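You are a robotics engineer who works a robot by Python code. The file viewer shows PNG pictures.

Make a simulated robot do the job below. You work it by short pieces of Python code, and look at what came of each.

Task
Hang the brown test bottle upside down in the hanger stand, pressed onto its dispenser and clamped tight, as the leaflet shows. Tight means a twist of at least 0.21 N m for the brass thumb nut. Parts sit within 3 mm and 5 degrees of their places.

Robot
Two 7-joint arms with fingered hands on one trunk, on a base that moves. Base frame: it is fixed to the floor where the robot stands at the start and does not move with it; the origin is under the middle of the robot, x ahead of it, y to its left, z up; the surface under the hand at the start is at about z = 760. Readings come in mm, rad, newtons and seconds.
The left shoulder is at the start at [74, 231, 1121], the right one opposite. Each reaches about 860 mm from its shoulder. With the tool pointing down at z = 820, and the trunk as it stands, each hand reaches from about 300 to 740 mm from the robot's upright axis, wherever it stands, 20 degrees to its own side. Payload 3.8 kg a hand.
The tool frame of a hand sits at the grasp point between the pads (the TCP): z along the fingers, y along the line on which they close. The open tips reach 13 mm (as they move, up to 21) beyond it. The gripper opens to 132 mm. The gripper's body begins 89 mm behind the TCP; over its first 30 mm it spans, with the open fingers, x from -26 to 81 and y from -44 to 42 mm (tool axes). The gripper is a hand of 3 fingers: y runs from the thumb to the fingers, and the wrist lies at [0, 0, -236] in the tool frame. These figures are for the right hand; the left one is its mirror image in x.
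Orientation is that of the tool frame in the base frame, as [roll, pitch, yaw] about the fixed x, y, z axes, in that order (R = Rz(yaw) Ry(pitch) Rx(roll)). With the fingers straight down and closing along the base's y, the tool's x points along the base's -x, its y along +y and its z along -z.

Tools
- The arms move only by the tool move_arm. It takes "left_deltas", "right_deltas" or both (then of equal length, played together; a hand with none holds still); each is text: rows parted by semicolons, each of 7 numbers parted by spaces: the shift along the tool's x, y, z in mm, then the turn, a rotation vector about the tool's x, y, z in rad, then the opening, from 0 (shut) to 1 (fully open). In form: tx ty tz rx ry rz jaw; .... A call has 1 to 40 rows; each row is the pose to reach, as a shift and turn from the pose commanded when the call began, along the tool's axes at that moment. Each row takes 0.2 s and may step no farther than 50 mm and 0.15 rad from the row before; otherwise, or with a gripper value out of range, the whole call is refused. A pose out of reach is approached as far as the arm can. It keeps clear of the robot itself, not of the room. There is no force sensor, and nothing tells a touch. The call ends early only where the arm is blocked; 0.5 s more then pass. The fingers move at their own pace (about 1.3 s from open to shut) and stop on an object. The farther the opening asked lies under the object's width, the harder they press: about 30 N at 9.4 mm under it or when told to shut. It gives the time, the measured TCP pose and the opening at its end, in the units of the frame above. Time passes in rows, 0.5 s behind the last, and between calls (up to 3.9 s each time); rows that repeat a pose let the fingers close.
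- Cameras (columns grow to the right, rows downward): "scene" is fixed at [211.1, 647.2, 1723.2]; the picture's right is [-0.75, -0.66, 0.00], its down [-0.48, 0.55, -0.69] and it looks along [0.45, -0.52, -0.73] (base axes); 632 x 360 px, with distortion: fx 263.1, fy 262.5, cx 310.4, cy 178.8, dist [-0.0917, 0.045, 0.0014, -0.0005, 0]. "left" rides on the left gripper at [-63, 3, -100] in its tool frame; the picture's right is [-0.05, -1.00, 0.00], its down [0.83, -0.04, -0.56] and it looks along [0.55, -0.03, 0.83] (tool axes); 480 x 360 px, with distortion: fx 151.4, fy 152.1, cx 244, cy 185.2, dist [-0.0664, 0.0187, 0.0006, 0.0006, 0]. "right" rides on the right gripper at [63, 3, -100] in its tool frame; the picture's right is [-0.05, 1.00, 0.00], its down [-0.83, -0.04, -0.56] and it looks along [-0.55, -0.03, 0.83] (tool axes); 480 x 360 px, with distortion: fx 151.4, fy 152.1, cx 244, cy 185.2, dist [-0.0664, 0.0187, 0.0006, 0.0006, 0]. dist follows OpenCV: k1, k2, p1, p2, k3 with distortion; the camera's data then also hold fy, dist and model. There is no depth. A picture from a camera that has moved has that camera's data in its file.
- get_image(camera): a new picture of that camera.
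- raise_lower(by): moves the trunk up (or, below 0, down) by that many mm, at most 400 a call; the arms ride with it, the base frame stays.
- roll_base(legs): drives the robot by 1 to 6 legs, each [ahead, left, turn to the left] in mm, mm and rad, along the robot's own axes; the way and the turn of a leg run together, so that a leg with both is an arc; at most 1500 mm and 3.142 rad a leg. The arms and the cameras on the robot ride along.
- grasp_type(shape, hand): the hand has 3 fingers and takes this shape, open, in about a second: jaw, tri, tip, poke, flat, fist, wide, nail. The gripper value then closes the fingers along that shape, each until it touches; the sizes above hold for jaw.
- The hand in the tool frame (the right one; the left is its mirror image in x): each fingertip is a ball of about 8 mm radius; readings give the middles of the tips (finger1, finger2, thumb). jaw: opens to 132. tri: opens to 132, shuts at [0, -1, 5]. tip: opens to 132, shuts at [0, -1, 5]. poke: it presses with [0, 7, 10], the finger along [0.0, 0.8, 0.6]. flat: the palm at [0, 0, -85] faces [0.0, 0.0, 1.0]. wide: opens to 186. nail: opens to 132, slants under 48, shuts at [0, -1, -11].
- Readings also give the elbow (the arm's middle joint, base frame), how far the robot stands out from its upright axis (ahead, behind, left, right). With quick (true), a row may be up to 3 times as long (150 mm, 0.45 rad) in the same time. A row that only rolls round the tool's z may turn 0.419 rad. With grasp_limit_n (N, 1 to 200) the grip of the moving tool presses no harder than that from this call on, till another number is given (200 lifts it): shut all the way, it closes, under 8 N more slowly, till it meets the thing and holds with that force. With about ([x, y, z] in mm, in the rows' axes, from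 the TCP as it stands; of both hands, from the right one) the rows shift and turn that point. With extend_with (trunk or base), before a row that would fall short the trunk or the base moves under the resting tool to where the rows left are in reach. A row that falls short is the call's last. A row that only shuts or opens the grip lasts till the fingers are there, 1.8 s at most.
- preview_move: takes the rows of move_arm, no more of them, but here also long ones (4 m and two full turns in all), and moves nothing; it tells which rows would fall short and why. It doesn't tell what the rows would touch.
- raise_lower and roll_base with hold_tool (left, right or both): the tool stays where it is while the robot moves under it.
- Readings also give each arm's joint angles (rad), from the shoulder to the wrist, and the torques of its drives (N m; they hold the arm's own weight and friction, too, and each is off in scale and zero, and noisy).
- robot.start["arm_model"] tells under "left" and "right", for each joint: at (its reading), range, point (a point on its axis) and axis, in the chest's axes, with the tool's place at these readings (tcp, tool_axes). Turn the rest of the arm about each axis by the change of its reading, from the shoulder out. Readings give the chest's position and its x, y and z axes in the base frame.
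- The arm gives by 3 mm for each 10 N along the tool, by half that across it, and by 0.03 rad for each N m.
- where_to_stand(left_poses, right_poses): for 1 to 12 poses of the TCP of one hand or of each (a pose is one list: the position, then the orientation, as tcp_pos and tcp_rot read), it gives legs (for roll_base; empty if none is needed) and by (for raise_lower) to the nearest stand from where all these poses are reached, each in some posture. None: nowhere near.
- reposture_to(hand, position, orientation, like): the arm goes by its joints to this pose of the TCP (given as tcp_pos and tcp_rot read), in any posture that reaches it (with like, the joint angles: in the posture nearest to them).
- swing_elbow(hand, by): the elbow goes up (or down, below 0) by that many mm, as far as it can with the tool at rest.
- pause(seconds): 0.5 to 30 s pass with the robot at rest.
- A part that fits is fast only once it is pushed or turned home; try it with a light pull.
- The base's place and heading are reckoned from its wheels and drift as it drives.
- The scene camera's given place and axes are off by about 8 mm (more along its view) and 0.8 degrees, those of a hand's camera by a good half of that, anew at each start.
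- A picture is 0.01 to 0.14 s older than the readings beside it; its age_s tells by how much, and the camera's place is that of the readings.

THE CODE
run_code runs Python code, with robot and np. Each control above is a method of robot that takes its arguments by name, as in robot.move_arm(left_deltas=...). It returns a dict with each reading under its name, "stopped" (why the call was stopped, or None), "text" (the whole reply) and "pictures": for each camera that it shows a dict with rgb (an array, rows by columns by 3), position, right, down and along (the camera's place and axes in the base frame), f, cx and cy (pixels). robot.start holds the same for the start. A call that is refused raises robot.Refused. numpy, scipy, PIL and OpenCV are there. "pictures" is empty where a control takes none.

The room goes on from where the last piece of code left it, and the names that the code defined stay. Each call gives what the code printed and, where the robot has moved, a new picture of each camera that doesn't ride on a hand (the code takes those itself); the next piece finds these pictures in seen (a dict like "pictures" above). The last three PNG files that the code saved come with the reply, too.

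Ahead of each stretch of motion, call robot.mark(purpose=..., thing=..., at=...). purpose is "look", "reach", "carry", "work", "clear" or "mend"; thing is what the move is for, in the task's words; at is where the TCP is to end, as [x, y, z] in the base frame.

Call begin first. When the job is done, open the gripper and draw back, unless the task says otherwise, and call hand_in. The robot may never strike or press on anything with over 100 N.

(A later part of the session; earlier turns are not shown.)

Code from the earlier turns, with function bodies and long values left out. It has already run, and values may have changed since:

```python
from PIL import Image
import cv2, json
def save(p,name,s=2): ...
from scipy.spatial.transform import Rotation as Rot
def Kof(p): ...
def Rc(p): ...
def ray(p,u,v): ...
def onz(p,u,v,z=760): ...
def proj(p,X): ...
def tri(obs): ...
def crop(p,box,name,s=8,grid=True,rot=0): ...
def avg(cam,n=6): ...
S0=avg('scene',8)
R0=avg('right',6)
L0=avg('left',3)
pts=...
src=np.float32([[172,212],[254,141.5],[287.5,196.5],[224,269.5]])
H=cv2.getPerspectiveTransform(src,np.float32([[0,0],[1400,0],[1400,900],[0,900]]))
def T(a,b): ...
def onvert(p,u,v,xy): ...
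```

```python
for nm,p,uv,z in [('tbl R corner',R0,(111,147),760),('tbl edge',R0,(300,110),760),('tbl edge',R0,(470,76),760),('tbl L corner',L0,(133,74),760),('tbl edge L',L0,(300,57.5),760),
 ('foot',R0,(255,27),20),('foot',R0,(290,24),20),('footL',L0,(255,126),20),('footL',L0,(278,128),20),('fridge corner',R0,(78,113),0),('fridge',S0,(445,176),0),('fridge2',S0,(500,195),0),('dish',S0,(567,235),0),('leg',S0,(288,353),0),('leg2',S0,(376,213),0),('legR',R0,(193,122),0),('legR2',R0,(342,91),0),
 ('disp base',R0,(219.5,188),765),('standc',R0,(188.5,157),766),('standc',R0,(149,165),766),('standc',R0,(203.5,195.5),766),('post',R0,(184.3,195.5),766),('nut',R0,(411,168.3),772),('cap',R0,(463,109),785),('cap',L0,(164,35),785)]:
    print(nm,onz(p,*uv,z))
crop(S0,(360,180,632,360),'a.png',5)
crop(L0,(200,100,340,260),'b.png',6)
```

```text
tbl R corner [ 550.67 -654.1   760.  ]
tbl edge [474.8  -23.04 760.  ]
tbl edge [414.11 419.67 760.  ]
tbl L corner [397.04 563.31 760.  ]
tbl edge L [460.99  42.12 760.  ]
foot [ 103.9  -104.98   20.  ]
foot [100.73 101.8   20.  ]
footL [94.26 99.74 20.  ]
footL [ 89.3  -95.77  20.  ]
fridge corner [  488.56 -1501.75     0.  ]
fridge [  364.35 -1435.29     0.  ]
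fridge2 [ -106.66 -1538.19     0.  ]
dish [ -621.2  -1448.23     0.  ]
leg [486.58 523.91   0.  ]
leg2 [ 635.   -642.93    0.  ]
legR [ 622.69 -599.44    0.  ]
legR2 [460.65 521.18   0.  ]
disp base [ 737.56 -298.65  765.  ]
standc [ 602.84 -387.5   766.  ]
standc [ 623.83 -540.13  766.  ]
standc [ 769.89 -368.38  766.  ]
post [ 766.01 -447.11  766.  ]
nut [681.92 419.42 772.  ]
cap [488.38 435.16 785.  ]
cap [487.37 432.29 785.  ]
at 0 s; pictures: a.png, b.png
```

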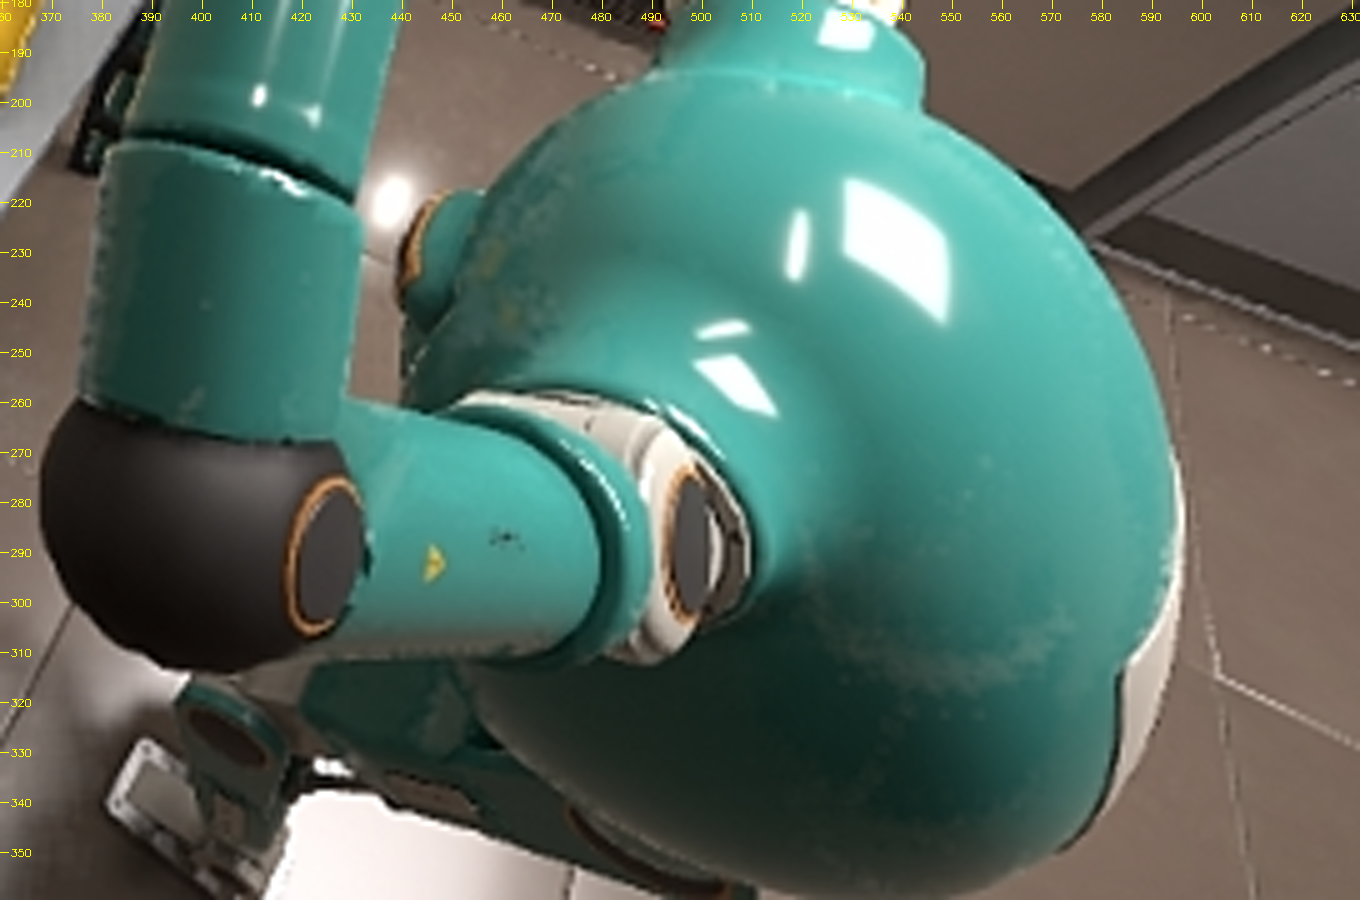

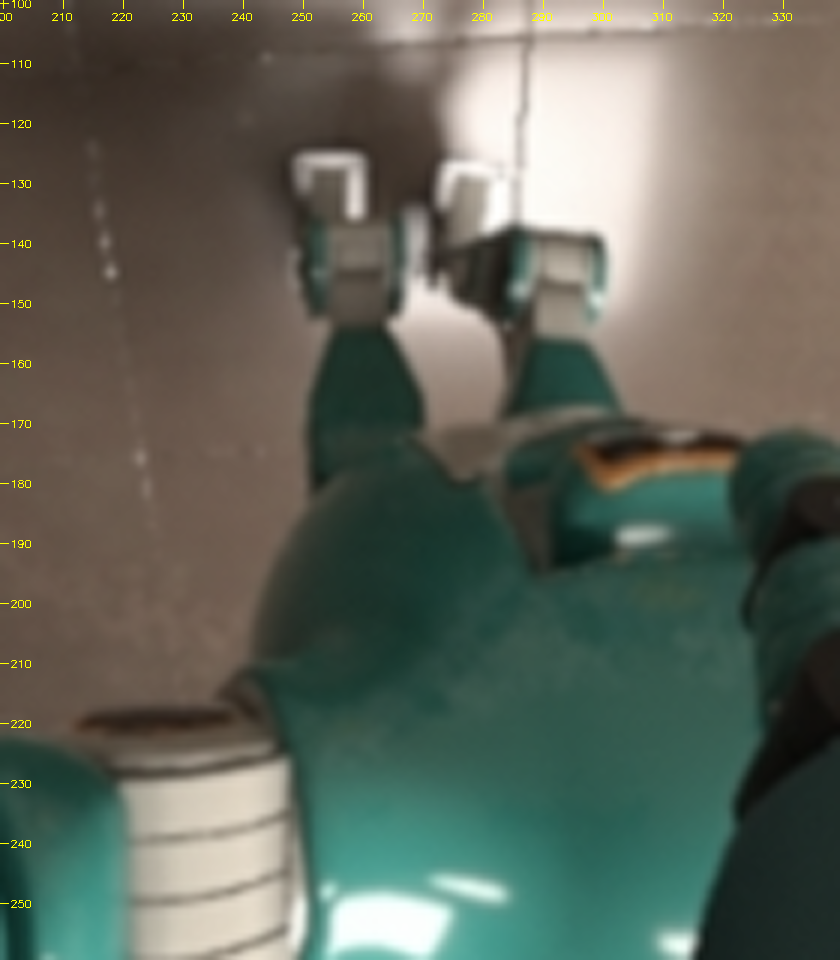

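```python
from scipy.spatial.transform import Slerp
from scipy.optimize import least_squares
AM=robot.start['arm_model']
last=dict(robot.start)
def RR(rpy): return Rot.from_euler('xyz',rpy).as_matrix()
def rpy(R): return Rot.from_matrix(R).as_euler('xyz')
def rv(v): return Rot.from_rotvec(v).as_matrix()
def Rz(d): return rv([0,0,np.radians(d)])
def Ry(d): return rv([0,np.radians(d),0])
def Rx(d): return rv([np.radians(d),0,0])
def meas(h,r=None):
    r=r or last; return np.array(r[h+'_tcp_pos'],float),RR(r[h+'_tcp_rot'])
def fkc(h,q):
    m=AM[h]; R=np.eye(3); t=np.zeros(3); pts=[]
    for i in range(7):
        a=np.array(m['axis'][i]);a=a/np.linalg.norm(a);p=np.array(m['point'][i]); pts.append(R@p+t)
        Ri=rv(a*(q[i]-m['at'][i])); t=R@(p-Ri@p)+t; R=R@Ri
    return R@np.array(m['tcp'])+t,R@np.array(m['tool_axes']).T,pts
def chest(r=None):
    r=r or last; return np.array(r['chest position']),np.array(r['chest axes']).T
def fk(h,q,ch=None):
    c,C=ch or chest(); p,R,pts=fkc(h,q); return c+C@p,C@R,[c+C@x for x in pts]
def ik(h,p,R,q0,ch=None,w=2.):
    rg=np.array(AM[h]['range']); q0=np.clip(q0,rg[:,0]+1e-3,rg[:,1]-1e-3)
    def f(q):
        a,B,_=fk(h,q,ch); return np.r_[a-p,300*Rot.from_matrix(B@R.T).as_rotvec(),w*(q-q0)]
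    s=least_squares(f,q0,bounds=(rg[:,0],rg[:,1])); return s.x,np.linalg.norm(s.fun[:6])
for h in ['left','right']: print(fk(h,last[h+'_joint angles'])[:2])
CMD={h:meas(h) for h in ['left','right']}; JAW={'left':1.,'right':1.}
def plan(h,wps,v=42.,w=0.135,n=None,ease=True,start=None):
    # wps: list of (p,R,jaw); rounded corners, eased ends
    p0,R0_=start or CMD[h]; W=[(p0,R0_,JAW[h])]
    for x in wps: W.append((np.array(x[0],float) if x[0] is not None else W[-1][0],x[1] if x[1] is not None else W[-1][1],x[2] if len(x)>2 and x[2] is not None else W[-1][2]))
    c=[0]
    for a,b in zip(W,W[1:]):
        c.append(c[-1]+max(np.linalg.norm(b[0]-a[0])/v,Rot.from_matrix(a[1].T@b[1]).magnitude()/w,abs(b[2]-a[2])/0.16,1e-3))
    L=c[-1]
    if n is None: n=int(np.ceil(L+(1.5 if ease and L>1 else 0)))
    if ease and n>2:
        sp=np.minimum(1,np.minimum((np.arange(n)+1)/2.,(n-np.arange(n))/3.))
    else: sp=np.ones(n)
    s=np.cumsum(sp)/sp.sum()*L; s[-1]=L
    sl=Slerp(c,Rot.from_matrix([x[1] for x in W])); Ps=np.array([x[0] for x in W]); J=[x[2] for x in W]
    return [(np.array([np.interp(t,c,Ps[:,k]) for k in range(3)]),sl(min(t,L)).as_matrix(),float(np.interp(t,c,J))) for t in s]
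def rows(h,path):
    p0,R0_=CMD[h]; out=[]; prev=np.zeros(3)
    for p,R,j in path:
        d=R0_.T@(p-p0); r=Rot.from_matrix(R0_.T@R).as_rotvec(); n=np.linalg.norm(r)
        if n>1e-6:
            alt=r/n*(n-2*np.pi)
            if np.linalg.norm(alt-prev)<np.linalg.norm(r-prev): r=alt
        prev=r; out.append(' '.join('%.2f'%x for x in d)+' '+' '.join('%.4f'%x for x in r)+' %.3f'%j)
    return '; '.join(out)
def show(r,hs=('left','right')):
    print('t',r['t'],'stopped',r['stopped'])
    for h in hs:
        p,R=meas(h,r); print(h,p,'err',p-CMD[h][0],np.degrees(Rot.from_matrix(R@CMD[h][1].T).as_rotvec()),'w',r[h+'_grip_width'],'\n   q',r[h+'_joint angles'],'tq',r[h+'_joint torques'])
def go(left=None,right=None,quiet=False,**kw):
    global last
    a={}
    for h,pa in (('left',left),('right',right)):
        if pa: a[h+'_deltas']=rows(h,pa)
    r=robot.move_arm(**a,**kw); last=r
    for h,pa in (('left',left),('right',right)):
        if pa: CMD[h]=(pa[-1][0],pa[-1][1]); JAW[h]=pa[-1][2]
    if r['stopped']: print('STOPPED',r['text'])
    if not quiet: show(r,[h for h,pa in (('left',left),('right',right)) if pa])
    return r
def prev(left=None,right=None):
    a={h+'_deltas':rows(h,pa) for h,pa in (('left',left),('right',right)) if pa}
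    print(robot.preview_move(**a)['text'])
def simik(h,path,q=None,ch=None,every=3):
    q=np.array(last[h+'_joint angles']) if q is None else q
    for i,(p,R,j) in enumerate(path):
        q,e=ik(h,p,R,q,ch)
        if i%every==0 or i==len(path)-1: print(i,p,q,round(e,1),'elbow',fk(h,q,ch)[2][3])
    return q
def horiz(h,yaw,pitch=0,camup=True):
    # tool z toward yaw, pitched down by pitch; camera up or down
    B=np.array([[0,0,1],[0,1,0],[-1,0,0]],float) # x down, y left, z ahead
    if (h=='right')==camup: B=B@Rz(180)
    return Rz(yaw)@Ry(pitch)@B
print(tri([(S0,172,212),(S0,172,212.1)])[0] if 0 else '')
print('leaf corner',onz(R0,441,174.5,760))
print('digit5',T((207,244),(462.5,206.5)),'digit2',T((206,198.5),(458.5,251.5)),'digit3',T((225.5,181),(420.5,255)))
print(horiz('left',0))
```

```text
(array([ 310.45,  203.99, 1234.47]), array([[-1.,  0.,  0.],
       [ 0.,  1.,  0.],
       [-0.,  0., -1.]]))
(array([ 469.95, -190.34, 1147.15]), array([[-1.,  0.,  0.],
       [ 0.,  1., -0.],
       [-0., -0., -1.]]))

leaf corner [722.42 569.17 760.  ]
digit5 (array([787.14, 540.87, 885.78]), array([10.7, 10.7])) digit2 (array([867.4 , 454.3 , 997.19]), array([10.8, 10.8])) digit3 (array([885.2 , 356.28, 996.94]), array([10.6, 10.6]))
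[[ 0.  0.  1.]
 [ 0.  1.  0.]
 [-1.  0.  0.]]
at 0 s; pictures: none, as the robot has not moved
```

```python
Rl=horiz('left',5,8)
pa=plan('left',[([520,290,1110],horiz('left',3,48)),([712,355,960],Rl)])
print(len(pa)); prev(left=pa); q=simik('left',pa)
pb=plan('left',[([600,300,910],horiz('left',-5,5)),([590,185,860],horiz('left',-10,0)),([712,172,850],horiz('left',-10,0))],start=(pa[-1][0],pa[-1][1]))
prev(left=pa+pb[:40-len(pa)]); q=simik('left',pb,q)
```

```text
14
left hand would fall short: row 12, 13, 14 (row 12: joint 5 at its end (1 is at the shoulder); short by 25.0 mm and 0.07 rad; another posture of the arm reaches the last pose; with extend_with the robot looks for a place from which the rows are in reach)
left fingertips at the last pose, as now bent (base frame): [[712.0, 429.0, 971.0], [708.0, 429.0, 947.0], [722.0, 281.0, 959.0]]
0 [ 327.81  210.99 1225.3 ] [ 2.87  1.43 -1.47  1.86 -0.75  1.98 -0.36] 0.0 elbow [ 208.79  450.47 1316.7 ]
3 [ 426.84  251.7  1165.89] [ 2.73  1.6  -1.52  2.06 -1.2   1.7  -0.5 ] 0.0 elbow [ 195.19  489.47 1273.48]
6 [ 525.53  291.87 1105.68] [ 2.52  1.73 -1.63  2.21 -1.72  1.3  -0.47] 0.0 elbow [ 181.17  515.51 1233.17]
9 [ 618.76  323.44 1032.84] [ 2.19  1.69 -1.76  2.19 -2.5   0.94 -0.07] 0.0 elbow [ 204.69  517.79 1202.15]
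12 [701.64 351.49 968.09] [ 0.87  0.3   0.42  1.85 -2.86  0.96 -1.68] 16.5 elbow [239.47 307.52 819.9 ]
13 [712. 355. 960.] [ 1.1  -0.08  0.83  1.81 -2.86  0.95 -2.25] 10.7 elbow [271.61 182.51 839.96]
left hand would fall short: row 12, 13, 14, 15, 16, 17, 18, 19, 20, 21, 22, 23, 24, 25 (row 12: joint 5 at its end (1 is at the shoulder); short by 25.0 mm and 0.07 rad; another posture of the arm reaches the last pose; with extend_with the robot looks for a place from which the rows are in reach)
left fingertips at the last pose, as now bent (base frame): [[729.0, 244.0, 862.0], [729.0, 244.0, 838.0], [703.0, 98.0, 850.0]]
0 [695.19 346.75 952.5 ] [ 1.12 -0.17  0.9   1.89 -2.86  1.   -2.34] 3.3 elbow [265.86 154.74 843.37]
3 [599.46 293.78 907.3 ] [ 0.81 -0.35  0.83  2.16 -2.57  1.07 -2.5 ] 0.0 elbow [171.7  123.04 803.77]
6 [592.03 184.78 859.83] [ 0.51 -0.4   0.42  2.05 -2.44  0.68 -2.61] 0.0 elbow [ 90.79 113.98 789.96]
9 [698.67 173.42 851.09] [ 0.8  -0.26  0.5   1.66 -2.45  0.53 -2.61] 0.0 elbow [180.59 140.2  800.53]
10 [712. 172. 850.] [ 0.84 -0.24  0.5   1.6  -2.44  0.51 -2.61] 0.0 elbow [191.79 144.48 803.58]
at 0 s; pictures: scene
```

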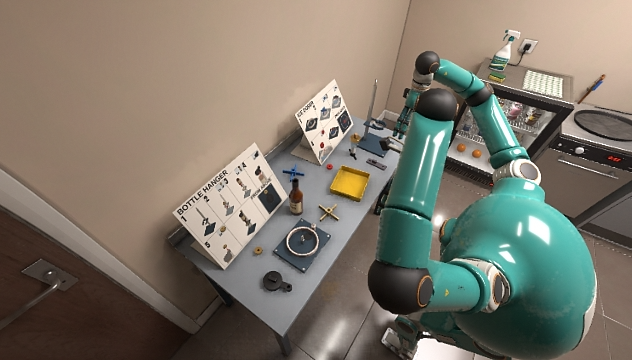

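```python
rng=np.random.default_rng(0)
def sols(h,p,R,ch=None,n=30):
    rg=np.array(AM[h]['range']); out=[]
    for i in range(n):
        q,e=ik(h,np.array(p,float),R,rg[:,0]+(rg[:,1]-rg[:,0])*(0.15+0.7*rng.random(7)),ch,w=0.3)
        if e<1: out.append((q,fk(h,q,ch)[2][3]))
    out.sort(key=lambda s:(s[0][5]>0,s[1][2]))
    for q,e in out: print(q,e)
def chb(x,y,th,dz=0):
    c,C=chest(robot.start); return Rz(th)@c+np.array([x,y,dz]),Rz(th)@C
print('look');sols('left',[712,355,960],Rl,n=16)
print('grasp');sols('left',[712,172,850],horiz('left',-10,0),n=16)
print('place');sols('left',[700,-455,1030],horiz('left',-35,0,False),chb(120,-330,0),n=20)
```

```text
look
[ 0.82  0.46  0.22  1.81  0.14 -0.83  1.8 ] [229.13 353.69 829.3 ]
[ 1.11 -0.09  0.81  1.82  0.2  -0.96  0.94] [273.23 177.92 842.33]
[ 0.79  0.74 -0.02  1.81  0.07 -0.8   2.21] [221.94 425.95 869.84]
[ 0.8   0.78 -0.05  1.81  0.06 -0.8   2.27] [221.69 434.51 877.24]
[ 1.22  1.37 -0.97  1.83 -0.14 -0.83 -3.  ] [ 246.19  511.96 1055.4 ]
[ 1.38  1.42 -1.2   1.83 -0.17 -0.84 -2.87] [ 253.45  509.86 1082.2 ]
[ 1.74  1.44 -1.68  1.84 -0.22 -0.88 -2.62] [ 269.52  497.15 1131.65]
[ 2.35  0.08  2.57  1.82  0.02 -1.17 -0.68] [ 377.15  121.26 1176.35]
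grasp
[ 0.74  0.04  0.15  1.6   0.36 -0.34  1.21] [187.38 228.51 786.22]
[ 0.73  0.17  0.02  1.6   0.08 -0.31  1.63] [191.16 265.04 788.43]
[ 0.73  0.2  -0.02  1.6  -0.01 -0.3   1.77] [193.   276.17 790.29]
[ 0.75  0.37 -0.2   1.6  -0.39 -0.34  2.34] [204.37 321.97 804.53]
[ 0.84 -0.25  0.52  1.6   0.7  -0.52  0.51] [192.36 141.2  804.95]
[ 0.85 -0.27  0.54  1.6   0.71 -0.53  0.48] [193.23 136.61 806.98]
[ 0.78  0.5  -0.35  1.6  -0.58 -0.41  2.69] [217.15 354.63 822.72]
[ 0.98 -0.4   0.79  1.61  0.76 -0.65  0.23] [205.02  94.85 831.79]
[ 1.96 -0.4   2.35  1.61  0.53 -1.21 -0.62] [ 315.55   28.09 1018.85]
[ 0.74  0.08  0.11  1.6  -2.86  0.32 -1.8 ] [188.26 240.51 786.31]
[ 0.74  0.08  0.11  1.6  -2.86  0.32 -1.8 ] [188.26 240.5  786.31]
[ 0.74  0.02  0.17  1.6  -2.74  0.35 -2.  ] [187.09 222.43 786.42]
[ 0.84 -0.25  0.52  1.6  -2.44  0.52 -2.63] [192.37 141.24 804.94]
[ 0.89  0.71 -0.63  1.61  2.41  0.57 -0.03] [245.18 398.65 865.64]
place
[ 0.94 -0.13 -0.35  1.96 -0.04 -0.89 -1.49] [ 344.31 -183.1   818.7 ]
[ 1.03  0.06 -0.48  1.97 -0.09 -0.9  -1.2 ] [ 382.61 -133.95  830.55]
[ 1.05  0.11 -0.52  1.97 -0.1  -0.91 -1.13] [ 391.99 -122.58  835.92]
[ 1.28  0.42 -0.81  1.98 -0.17 -0.97 -0.61] [457.08 -52.59 904.03]
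[ 1.3   0.45 -0.83  1.98 -0.17 -0.97 -0.56] [461.98 -48.15 911.93]
[ 1.52  0.6  -1.09  1.99 -0.2  -1.03 -0.22] [495.15 -24.   984.16]
[ 1.59  0.64 -1.17  1.99 -0.2  -1.04 -0.12] [ 502.09  -21.23 1006.3 ]
[ 1.64  0.66 -1.23  1.99 -0.21 -1.06 -0.06] [ 506.17  -20.37 1021.7 ]
[ 1.68  0.67 -1.27  2.   -0.21 -1.07 -0.01] [ 509.09  -20.3  1034.29]
[ 1.81  0.7  -1.42  2.   -0.21 -1.09  0.15] [ 515.66  -23.46 1072.67]
[ 1.83  0.7  -1.44  2.   -0.21 -1.1   0.17] [ 516.39  -24.44 1078.84]
[ 1.91  0.71 -1.53  2.   -0.21 -1.12  0.26] [ 518.35  -29.25 1101.79]
[ 2.26  0.65 -1.92  1.99 -0.18 -1.19  0.66] [ 511.61  -71.01 1196.6 ]
at 0 s; pictures: none, as the robot has not moved
```

```python
q0=np.array(last['left_joint angles'])
pl=np.array([705,350,965.])
q1,e=ik('left',pl,Rl,np.array([0.79,0.65,0.05,1.81,0.07,-0.8,2.1]))
print(q1,e)
for s in np.linspace(0,1,11):
    p,R,pts=fk('left',q0+(q1-q0)*s); print(round(s,1),p,R[:,2],'elbow',pts[3])
```

```text
[ 0.79  0.66  0.05  1.84  0.09 -0.84  2.1 ] 0.0014674037306184374
0.0 [ 310.45  203.99 1234.47] [ 0.  0. -1.] elbow [ 209.94  443.63 1323.33]
0.1 [ 320.77  115.46 1215.44] [-0.1  -0.27 -0.96] elbow [ 249.32  429.49 1307.  ]
0.2 [ 321.11   35.25 1216.45] [-0.23 -0.54 -0.81] elbow [ 286.96  417.89 1278.91]
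0.3 [ 325.25  -27.15 1240.54] [-0.34 -0.77 -0.55] elbow [ 319.52  409.24 1239.7 ]
0.4 [ 348.57  -62.97 1281.49] [-0.35 -0.91 -0.2 ] elbow [ 343.91  403.67 1190.9 ]
0.5 [ 401.55  -65.59 1323.25] [-0.23 -0.96  0.17] elbow [ 357.47  400.99 1134.75]
0.6 [ 483.71  -31.96 1343.74] [ 0.03 -0.89  0.46] elbow [ 358.19  400.75 1074.12]
0.7 [ 581.03   36.11 1322.1 ] [ 0.38 -0.71  0.59] elbow [ 344.82  402.24 1012.29]
0.8 [ 668.49  131.29 1246.86] [ 0.73 -0.46  0.52] elbow [316.98 404.53 952.78]
0.9 [ 717.4   241.14 1121.51] [ 0.95 -0.17  0.25] elbow [275.21 406.57 899.11]
1.0 [705. 350. 965.] [ 0.99  0.09 -0.14] elbow [220.99 407.21 854.6 ]
at 0 s; pictures: none, as the robot has not moved
```

```python
p1=np.array([630,345,1040.]); R1=horiz('left',5,12)
q1,e=ik('left',p1,R1,np.array([0.79,0.65,0.05,2.1,0.07,-1.1,2.1])); print(q1,e)
robot.mark(purpose='look',thing='leaflet',at=[705,350,965])
try:
    r=robot.reposture_to(hand='left',position=p1.tolist(),orientation=rpy(R1).tolist(),like=q1.tolist()); last=r
    CMD['left']=(p1,R1); show(r)
    L1=avg('left',3); save(L1,'a.png',3)
except robot.Refused as e: print('refused',e)
```

```text
[ 0.79  0.76  0.16  2.17  0.27 -1.25  2.07] 0.008354555145822352
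t 5.3 stopped None
left [ 629.9  346.2 1040.5] err [-0.1  1.2  0.5] [0.25 0.1  0.03] w 132.0 
   q [0.82, 1.356, -0.241, 2.173, 0.283, -1.065, 2.749] tq [8.78, 10.1, 5.14, 0.73, -0.73, 0.33, 0.05]
right [ 469.5 -189.8 1147.2] err [-0.2  0.  -0.2] [ 0.13 -0.06  0.  ] w 132.1 
   q [2.278, 1.178, -1.107, 1.59, -1.138, 2.014, 2.635] tq [11.85, 2.06, 5.62, -0.82, -0.02, -0.06, 0.0]
at 5 s; pictures: scene, a.png
```

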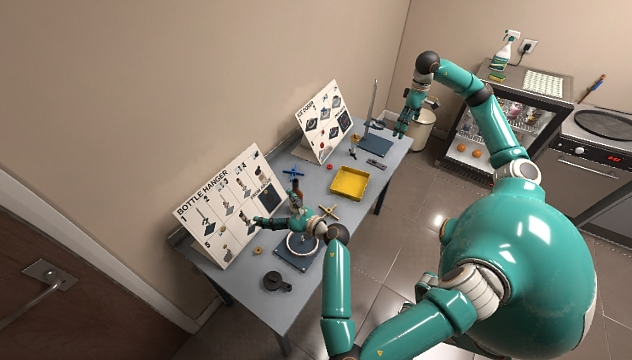

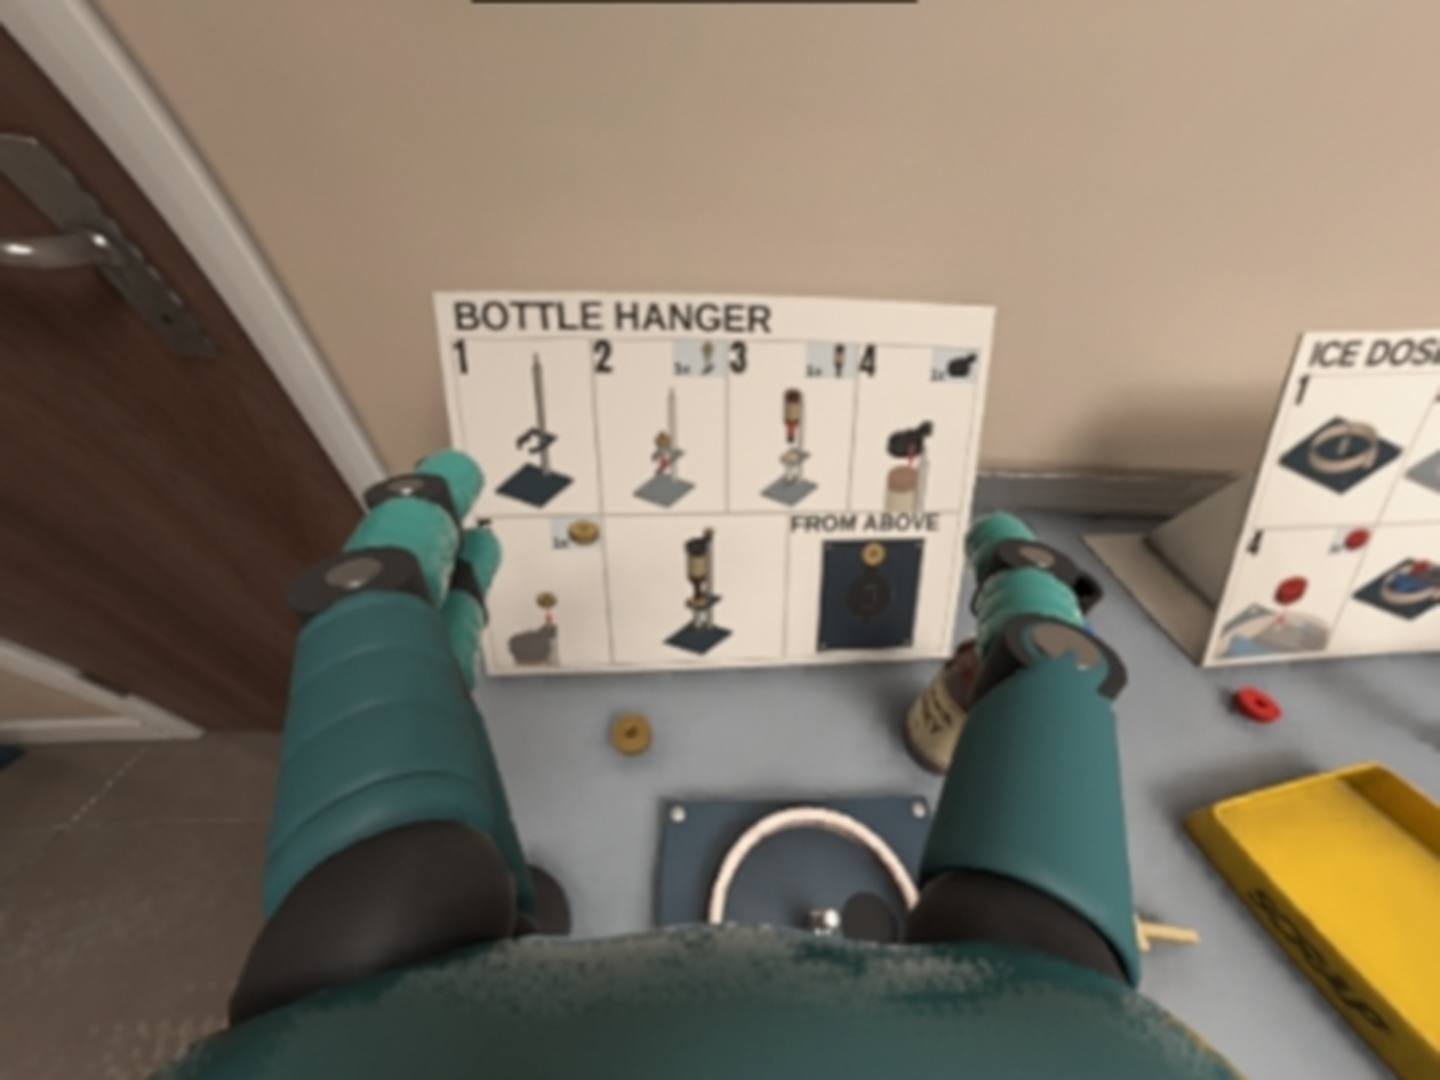

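```python
L1=avg('left',10); S1=avg('scene',8)
crop(L1,(160,110,290,175),'a.png',12,False)
crop(L1,(195,168,320,225),'b.png',12,False)
crop(S1,(340,70,420,180),'c.png',10)
```

```text
at 5 s; pictures: a.png, b.png, c.png
```

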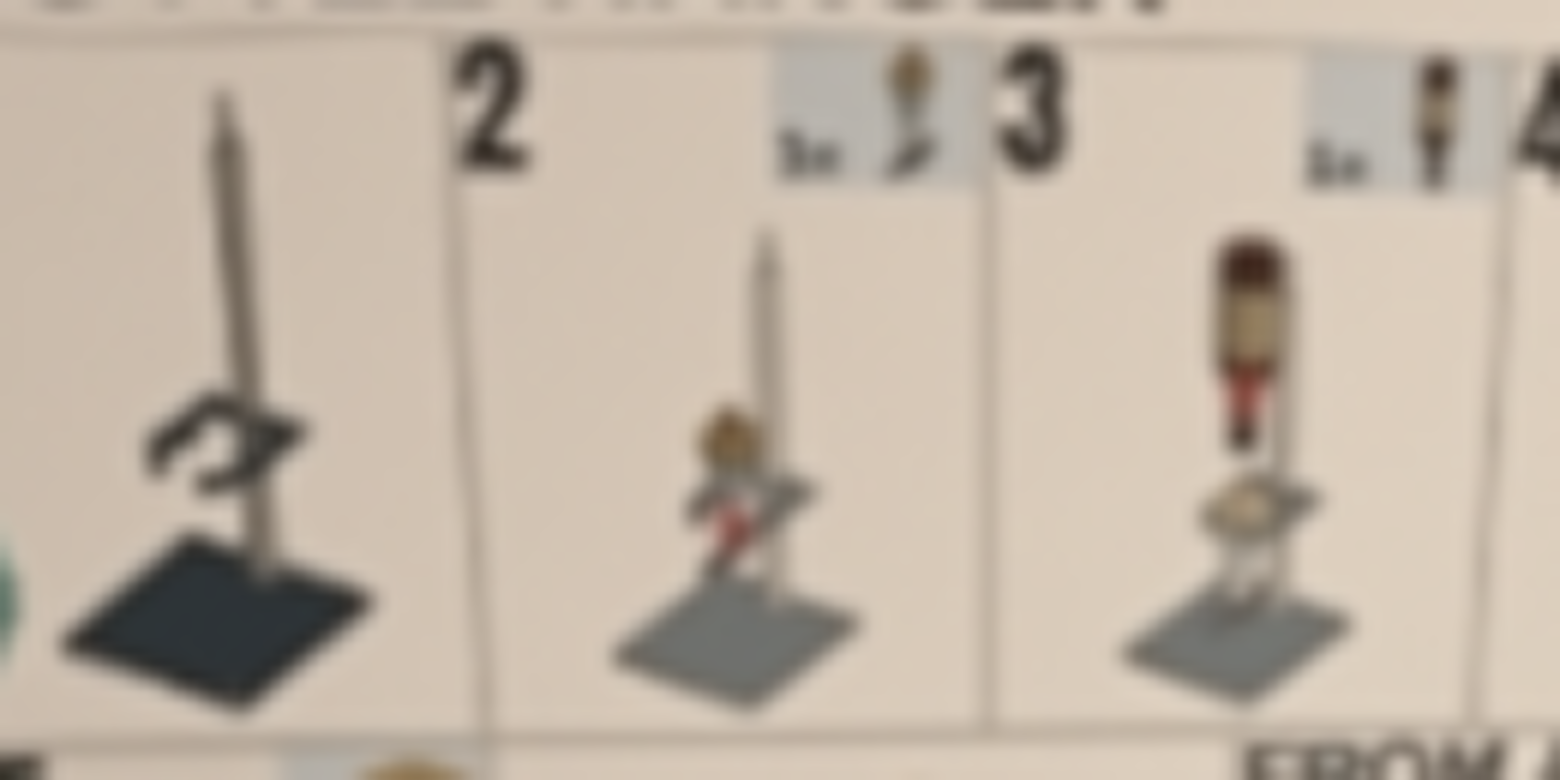

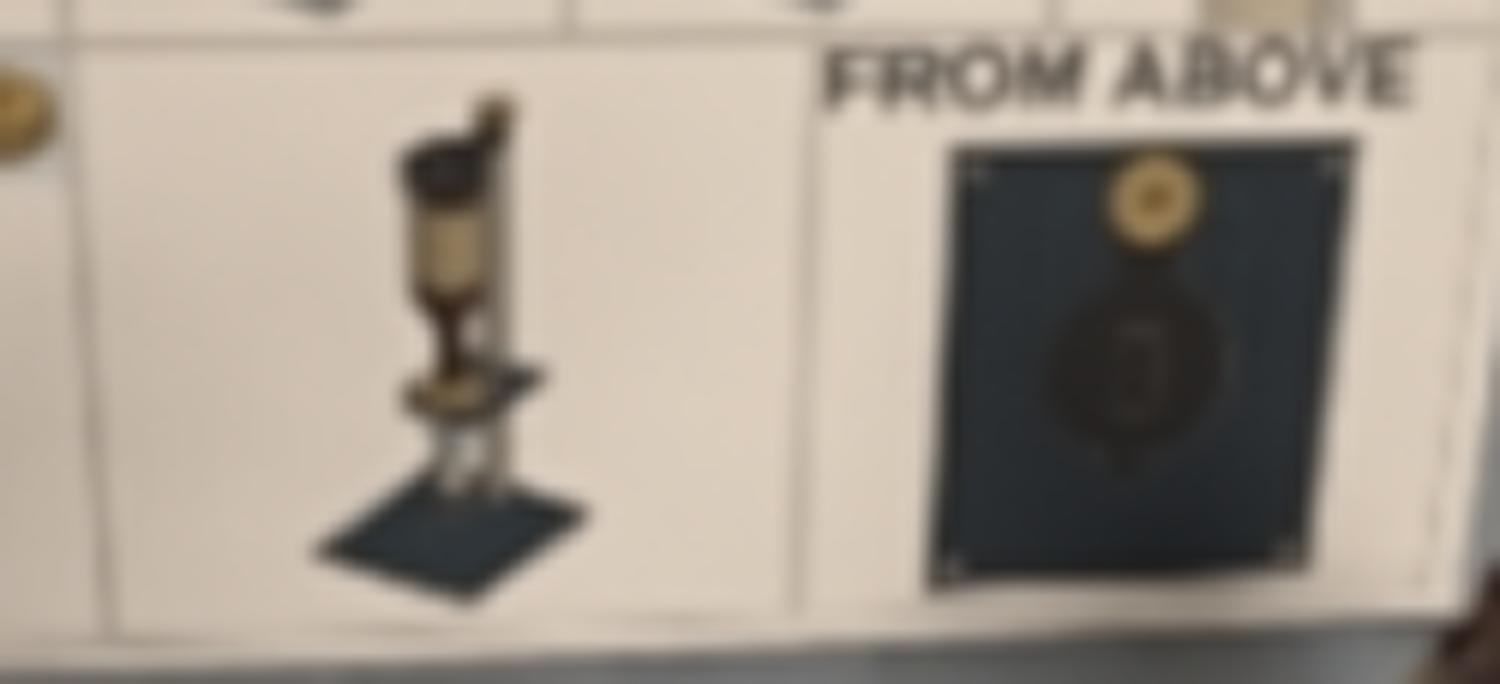

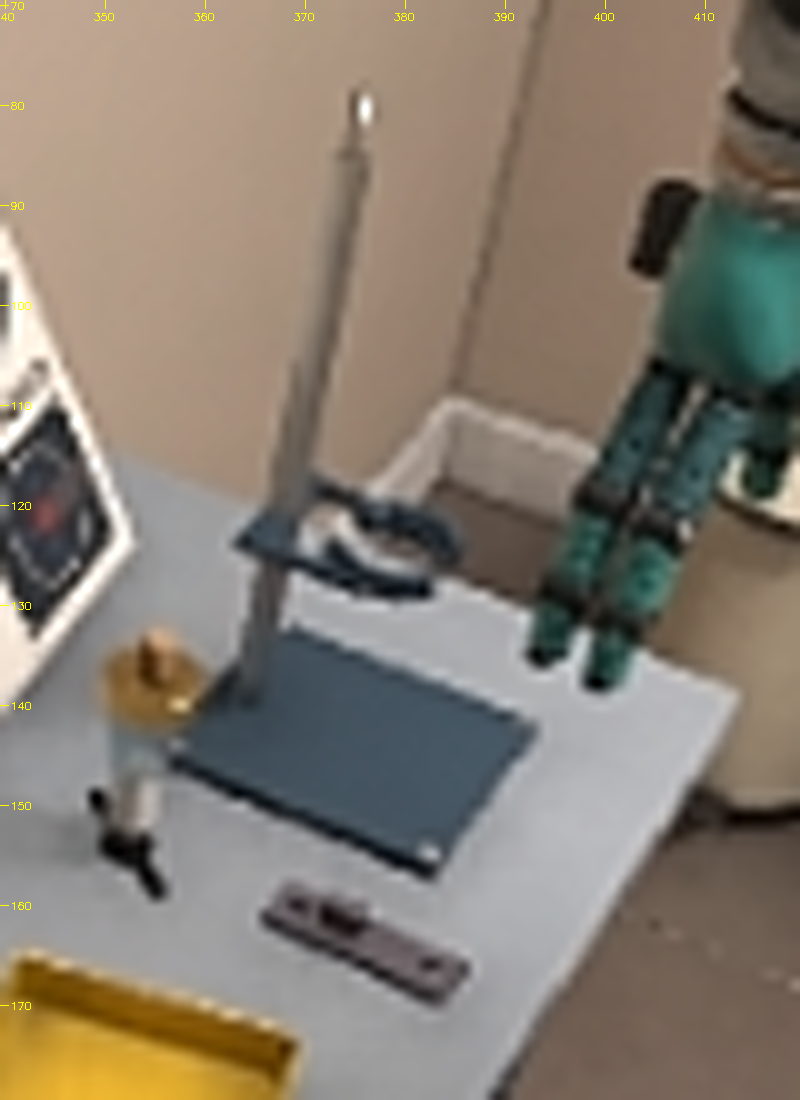

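```python
def blob(p,u,v,r=3,sign=1,ch=None):
    a=np.asarray(p['rgb'],float); g=a.mean(2) if ch is None else a@np.array(ch)
    g=g*sign
    for it in range(3):
        x0,y0=int(round(u)),int(round(v)); w=g[y0-r:y0+r+1,x0-r:x0+r+1]
        yy,xx=np.mgrid[y0-r:y0+r+1,x0-r:x0+r+1]
        m=(xx-u)**2+(yy-v)**2<=(r+.3)**2
        t=np.median(w[m])*0.5+w[m].max()*0.5 ; k=np.clip(w-(t*0.7+0.3*np.median(w[m])),0,None)*m
        u,v=(k*xx).sum()/k.sum(),(k*yy).sum()/k.sum()
    return round(u,2),round(v,2)
crop(L1,(190,200,330,315),'a.png',10)
crop(L1,(290,160,480,290),'b.png',8)
crop(L0,(120,0,300,80),'c.png',8)
```

```text
at 5 s; pictures: a.png, b.png, c.png
```

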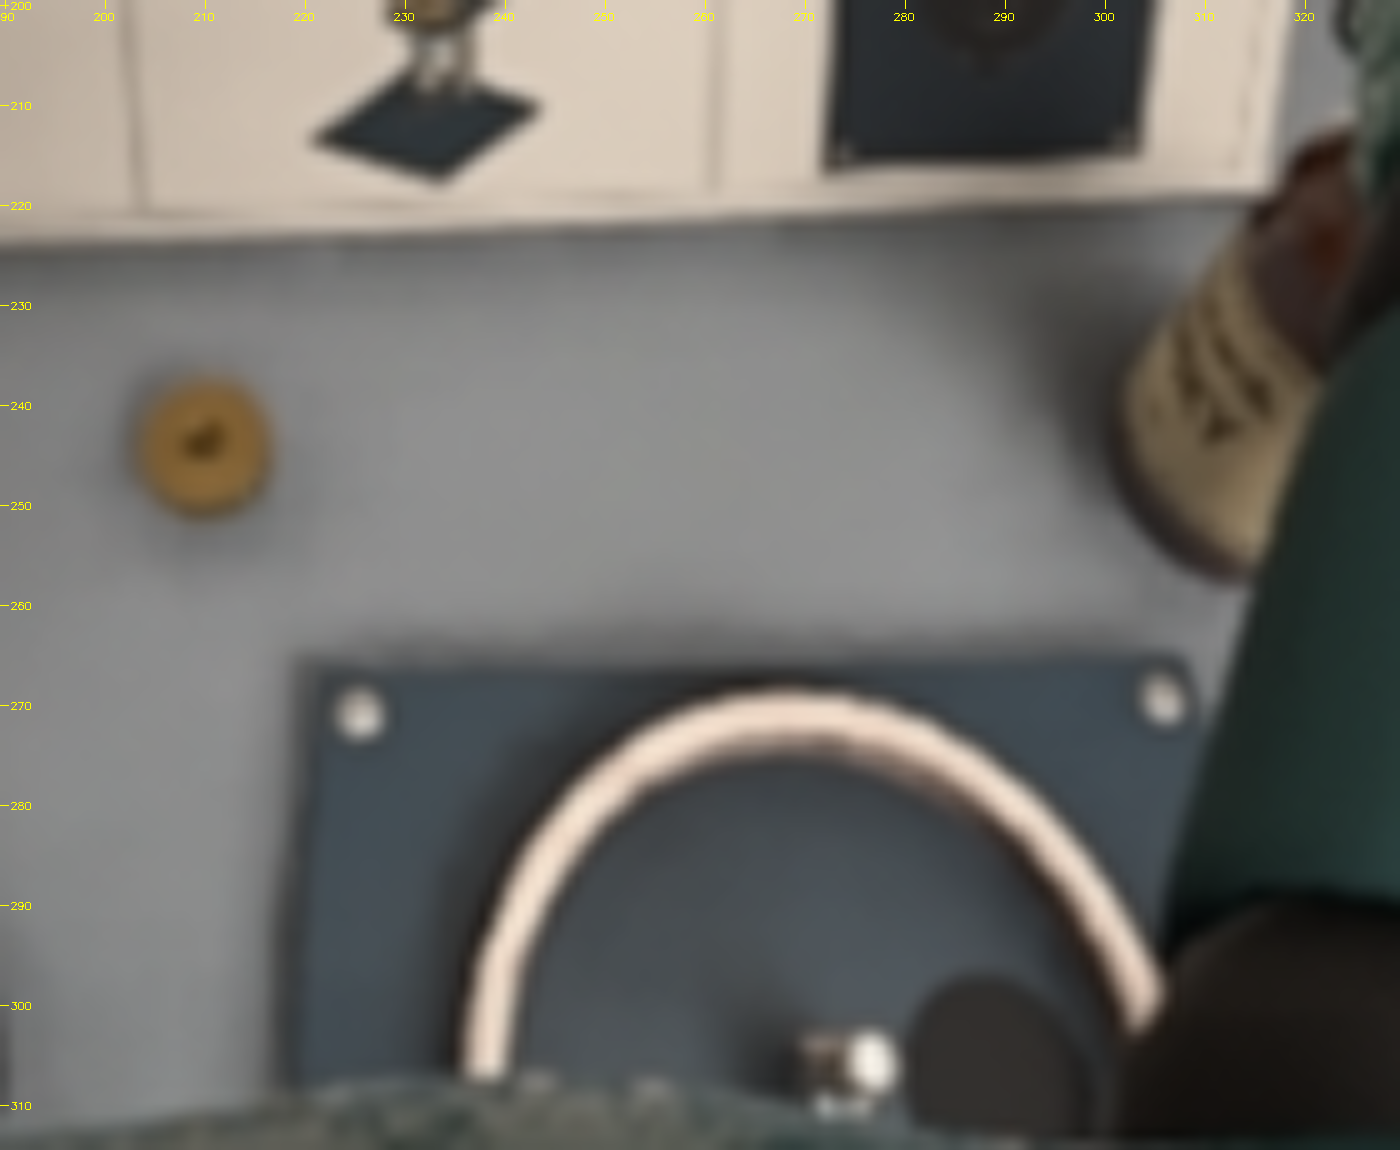

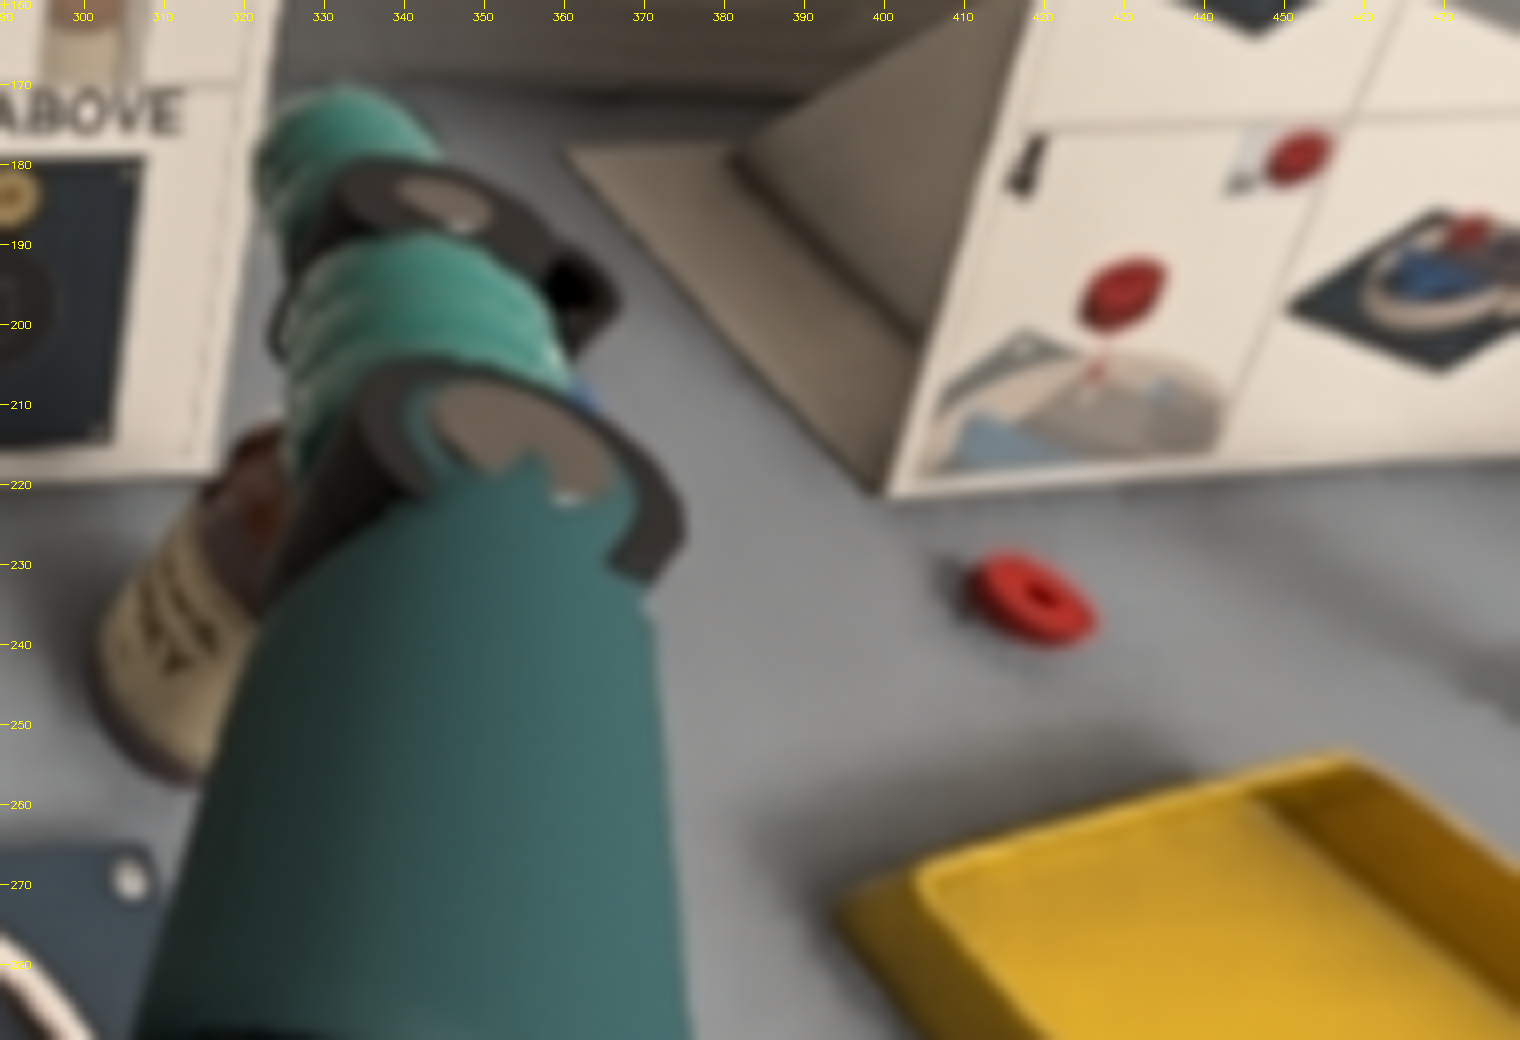

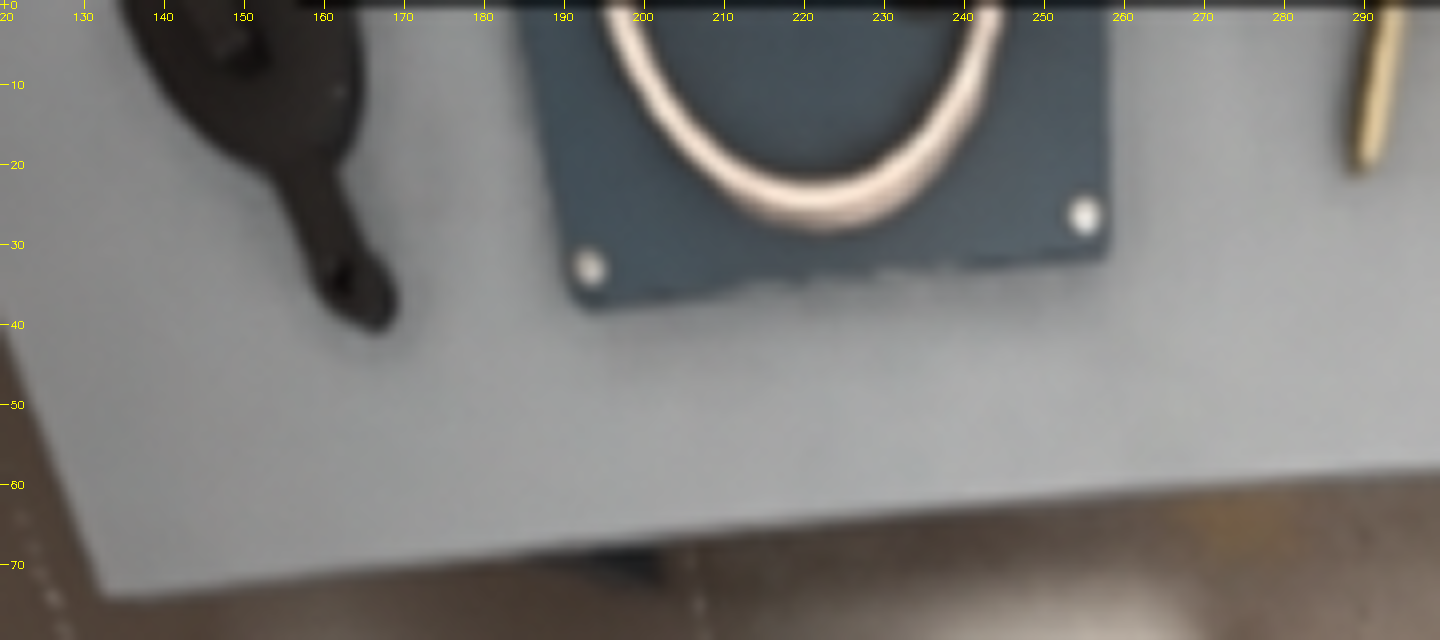

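```python
IM={}; OBS=[]; FIX=[]; EXTRA=[]
def reg(name,p,cam,st=0,r=None):
    r=r or last; p['cam']=cam; p['st']=st
    if cam!='scene':
        p['tcp']=meas(cam,r); p['tips']=np.array(r[cam+'_fingertips'])
    IM[name]=p; return p
reg('S0',S0,'scene');reg('S1',S1,'scene');reg('R0',R0,'right',0,robot.start);reg('L0',L0,'left',0,robot.start);reg('L1',L1,'left')
CAL={c:np.zeros(6) for c in ['scene','left','right']}; STA={0:np.zeros(3)}; REF=0; PT={}
def cor(p,cal=None,sta=None):
    cal=cal or CAL; sta=sta or STA
    c=cal[p['cam']]; R=Rc(p); pos=np.array(p['position'])+R@c[:3]; R=R@rv(c[3:])
    s=sta[0 if p['cam']=='scene' else p['st']]; Q=rv([0,0,s[2]]); piv=np.array([700,-450,0])
    pos=Q@(pos-piv)+piv+np.array([s[0],s[1],0]); R=Q@R
    q=dict(p); q.update(position=pos,right=R[:,0],down=R[:,1],along=R[:,2]); return q
def C(n): return cor(IM[n])
def ob(pt,**kw):
    for n,uv in kw.items():
        OBS[:]=[o for o in OBS if not(o[0]==pt and o[1]==n)]
        OBS.append((pt,n,uv[0],uv[1],uv[2] if len(uv)>2 else 0.5))
def nrm(p,u,v):
    return cv2.undistortPointsIter(np.array([[[u,v]]],float),Kof(p),np.array(p['dist'],float),None,None,(3,100,1e-9))[0,0]
def BA(verbose=True):
    names=sorted(set(o[0] for o in OBS)); X0=[]
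    for n in names:
        os_=[(C(o[1]),o[2],o[3]) for o in OBS if o[0]==n]
        X0.append(PT[n] if n in PT else (tri(os_)[0] if len(os_)>1 else onz(*os_[0],770)))
    cams=list(CAL); sts=[s for s in STA if s!=REF]
    N=[nrm(IM[o[1]],o[2],o[3]) for o in OBS]
    def unpack(x):
        cal={c:x[6*i:6*i+6]*[1,1,1,.002,.002,.002] for i,c in enumerate(cams)}; k=18
        sta={REF:np.zeros(3)}
        for s in sts: sta[s]=x[k:k+3]*[1,1,.002]; k+=3
        return cal,sta,{n:x[k+3*i:k+3*i+3] for i,n in enumerate(names)}
    def f(x):
        cal,sta,pt=unpack(x); cc={}
        for n in IM:
            q=cor(IM[n],cal,sta); cc[n]=(q['position'],np.array([q['right'],q['down'],q['along']]),q['f'])
        res=[]
        for o,nn in zip(OBS,N):
            pos,Rt,ff=cc[o[1]]; c=Rt@(pt[o[0]]-pos); d=np.r_[nn,1]; 
            res+=list((c[:2]/c[2]-nn)*ff/o[4]/np.linalg.norm(d)**.5)
        for c in cams:
            sp,sr=(6,0.009) if c=='scene' else (3,0.005); res+=list(cal[c][:3]/sp)+list(cal[c][3:]/sr)
        for s in sts: res+=list(sta[s]/[30,30,.04])
        for e in EXTRA: res+=list(np.atleast_1d(e(pt,cal,sta)))
        return np.array(res)
    x0=np.r_[np.concatenate([CAL[c]/[1,1,1,.002,.002,.002] for c in cams]),np.concatenate([STA[s]/[1,1,.002] for s in sts]) if sts else [],np.concatenate(X0)]
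    s=least_squares(f,x0,loss='soft_l1',f_scale=2.); cal,sta,pt=unpack(s.x); CAL.update(cal); STA.update(sta); PT.update(pt)
    if verbose:
        for c in cams: print(c,CAL[c][:3],np.degrees(CAL[c][3:]))
        for k in sts: print('st',k,STA[k][:2],np.degrees(STA[k][2]))
        r=s.fun[:2*len(OBS)].reshape(-1,2); print('rms',np.sqrt((r**2).mean()),'extra',s.fun[2*len(OBS)+18+3*len(sts):])
        for n in names: print(n,PT[n],' '.join('%s:%.1f'%(o[1],np.linalg.norm(rr)*o[4]) for o,rr in zip(OBS,r) if o[0]==n))
ob('iceFL',S0=blob(S0,303.4,268.6,2),R0=blob(R0,427.3,114.9,2),L0=blob(L0,193.3,33))
ob('iceFR',S0=blob(S0,327.8,235.5,2),R0=blob(R0,368,125,2),L0=blob(L0,255,26.5))
ob('iceBL',S0=blob(S0,275.9,249.9,2),R0=blob(R0,407.6,155.7,2),L1=blob(L1,225.5,271))
ob('iceBR',S0=blob(S0,301.7,219.8,2),L1=blob(L1,306,269.7))
ob('nut',S0=(258,249.6),R0=(411.3,168.2,1),L1=(210,243.5))
ob('red',S0=(329.2,165.8),R0=(262.3,194.5),L1=(419.7,234))
ob('caphole',S0=(288.2,286.2),L0=(162.2,34.2,1))
ob('stFL',S0=blob(S0,382.5,154.8,2),R0=blob(R0,186,160.5,2))
ob('plhole',S0=(382.6,165.8),R0=(204.5,145.6),L0=(454,11,1))
ob('leafB',S0=(321,165.2,1),R0=(266.3,201,1),L1=(400.3,222,1))
ob('leafA',S0=(224.2,269.8,1),R0=(441,174.5,1),L1=(162.5,225.2,1))
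ob('tblL',S0=(283.3,335.8,1),L0=(132.3,74.4,1))
ob('tblR',S1=(413.5,138.5,1),R0=(110.5,147,1))
ob('cork',S0=(355.5,133.2,1),R0=(214.2,213.7,1))
ob('mouth',S0=(294.9,180),L1=(360.5,195,1))
ob('redpic',S0=(321.6,145,1),R0=(251.2,222.2,1),L1=(429.8,196.3,1))
ob('nutpic',S0=(222.6,228.6,1),R0=(435.7,209.7,1),L1=(194.3,177,1))
ob('leafTL',S0=(172,212,1),L1=(144,97,1))
ob('leafTR',S0=(254.2,141.5,1),L1=(331.6,102,1))
EXTRA[:]=[lambda pt,c,s:[(pt['tblL'][2]-pt['tblR'][2])/1,(pt['tblL'][2]-760)/6]+[(pt[k][2]-pt['iceFL'][2])/.5 for k in ['iceFR','iceBL','iceBR']]]
BA()
```

```text
scene [ 0.72  7.54 -0.83] [-0.75 -0.15 -0.42]
left [-0.14 -0.1  -2.56] [ 0.06  0.01 -0.17]
right [-1.03 -0.25  0.08] [-0.05 -0.1   0.03]
rms 0.3011439759090883 extra [-0.    0.19  0.03 -0.02  0.01]
caphole [493.01 442.98 776.06] S0:0.1 L0:0.2
cork [ 740.89 -299.56  902.88] S0:0.3 R0:0.2
iceBL [629.88 372.5  774.36] S0:0.3 R0:0.2 L1:0.1
iceBR [650.87 199.33 774.37] S0:0.8 L1:0.4
iceFL [498.95 356.63 774.37] S0:0.2 R0:0.3 L0:0.2
iceFR [519.95 186.11 774.38] S0:0.1 R0:0.1 L0:0.1
leafA [719.86 558.51 763.79] S0:0.3 R0:0.2 L1:0.3
leafB [ 811.83 -117.07  765.17] S0:0.2 R0:0.1 L1:0.0
leafTL [ 869.04  583.46 1024.95] S0:0.1 L1:0.1
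leafTR [ 944.19  169.06 1024.54] S0:0.2 L1:0.1
mouth [705.28 174.37 965.73] S0:0.3 L1:0.4
nut [684.75 419.5  772.87] S0:0.2 R0:0.7 L1:0.2
nutpic [799.36 476.34 872.34] S0:0.1 R0:0.2 L1:0.2
plhole [ 566.32 -325.94  766.85] S0:0.2 R0:0.0 L0:0.3
red [ 770.35 -134.98  775.72] S0:0.3 R0:0.1 L1:0.2
redpic [ 864.58 -183.13  830.82] S0:0.2 R0:0.3 L1:0.3
stFL [ 613.28 -400.47  767.77] S0:0.4 R0:0.3
tblL [396.36 567.52 761.11] S0:0.5 L0:0.3
tblR [ 550.47 -657.46  761.12] S1:0.2 R0:0.2
at 5 s; pictures: none, as the robot has not moved
```

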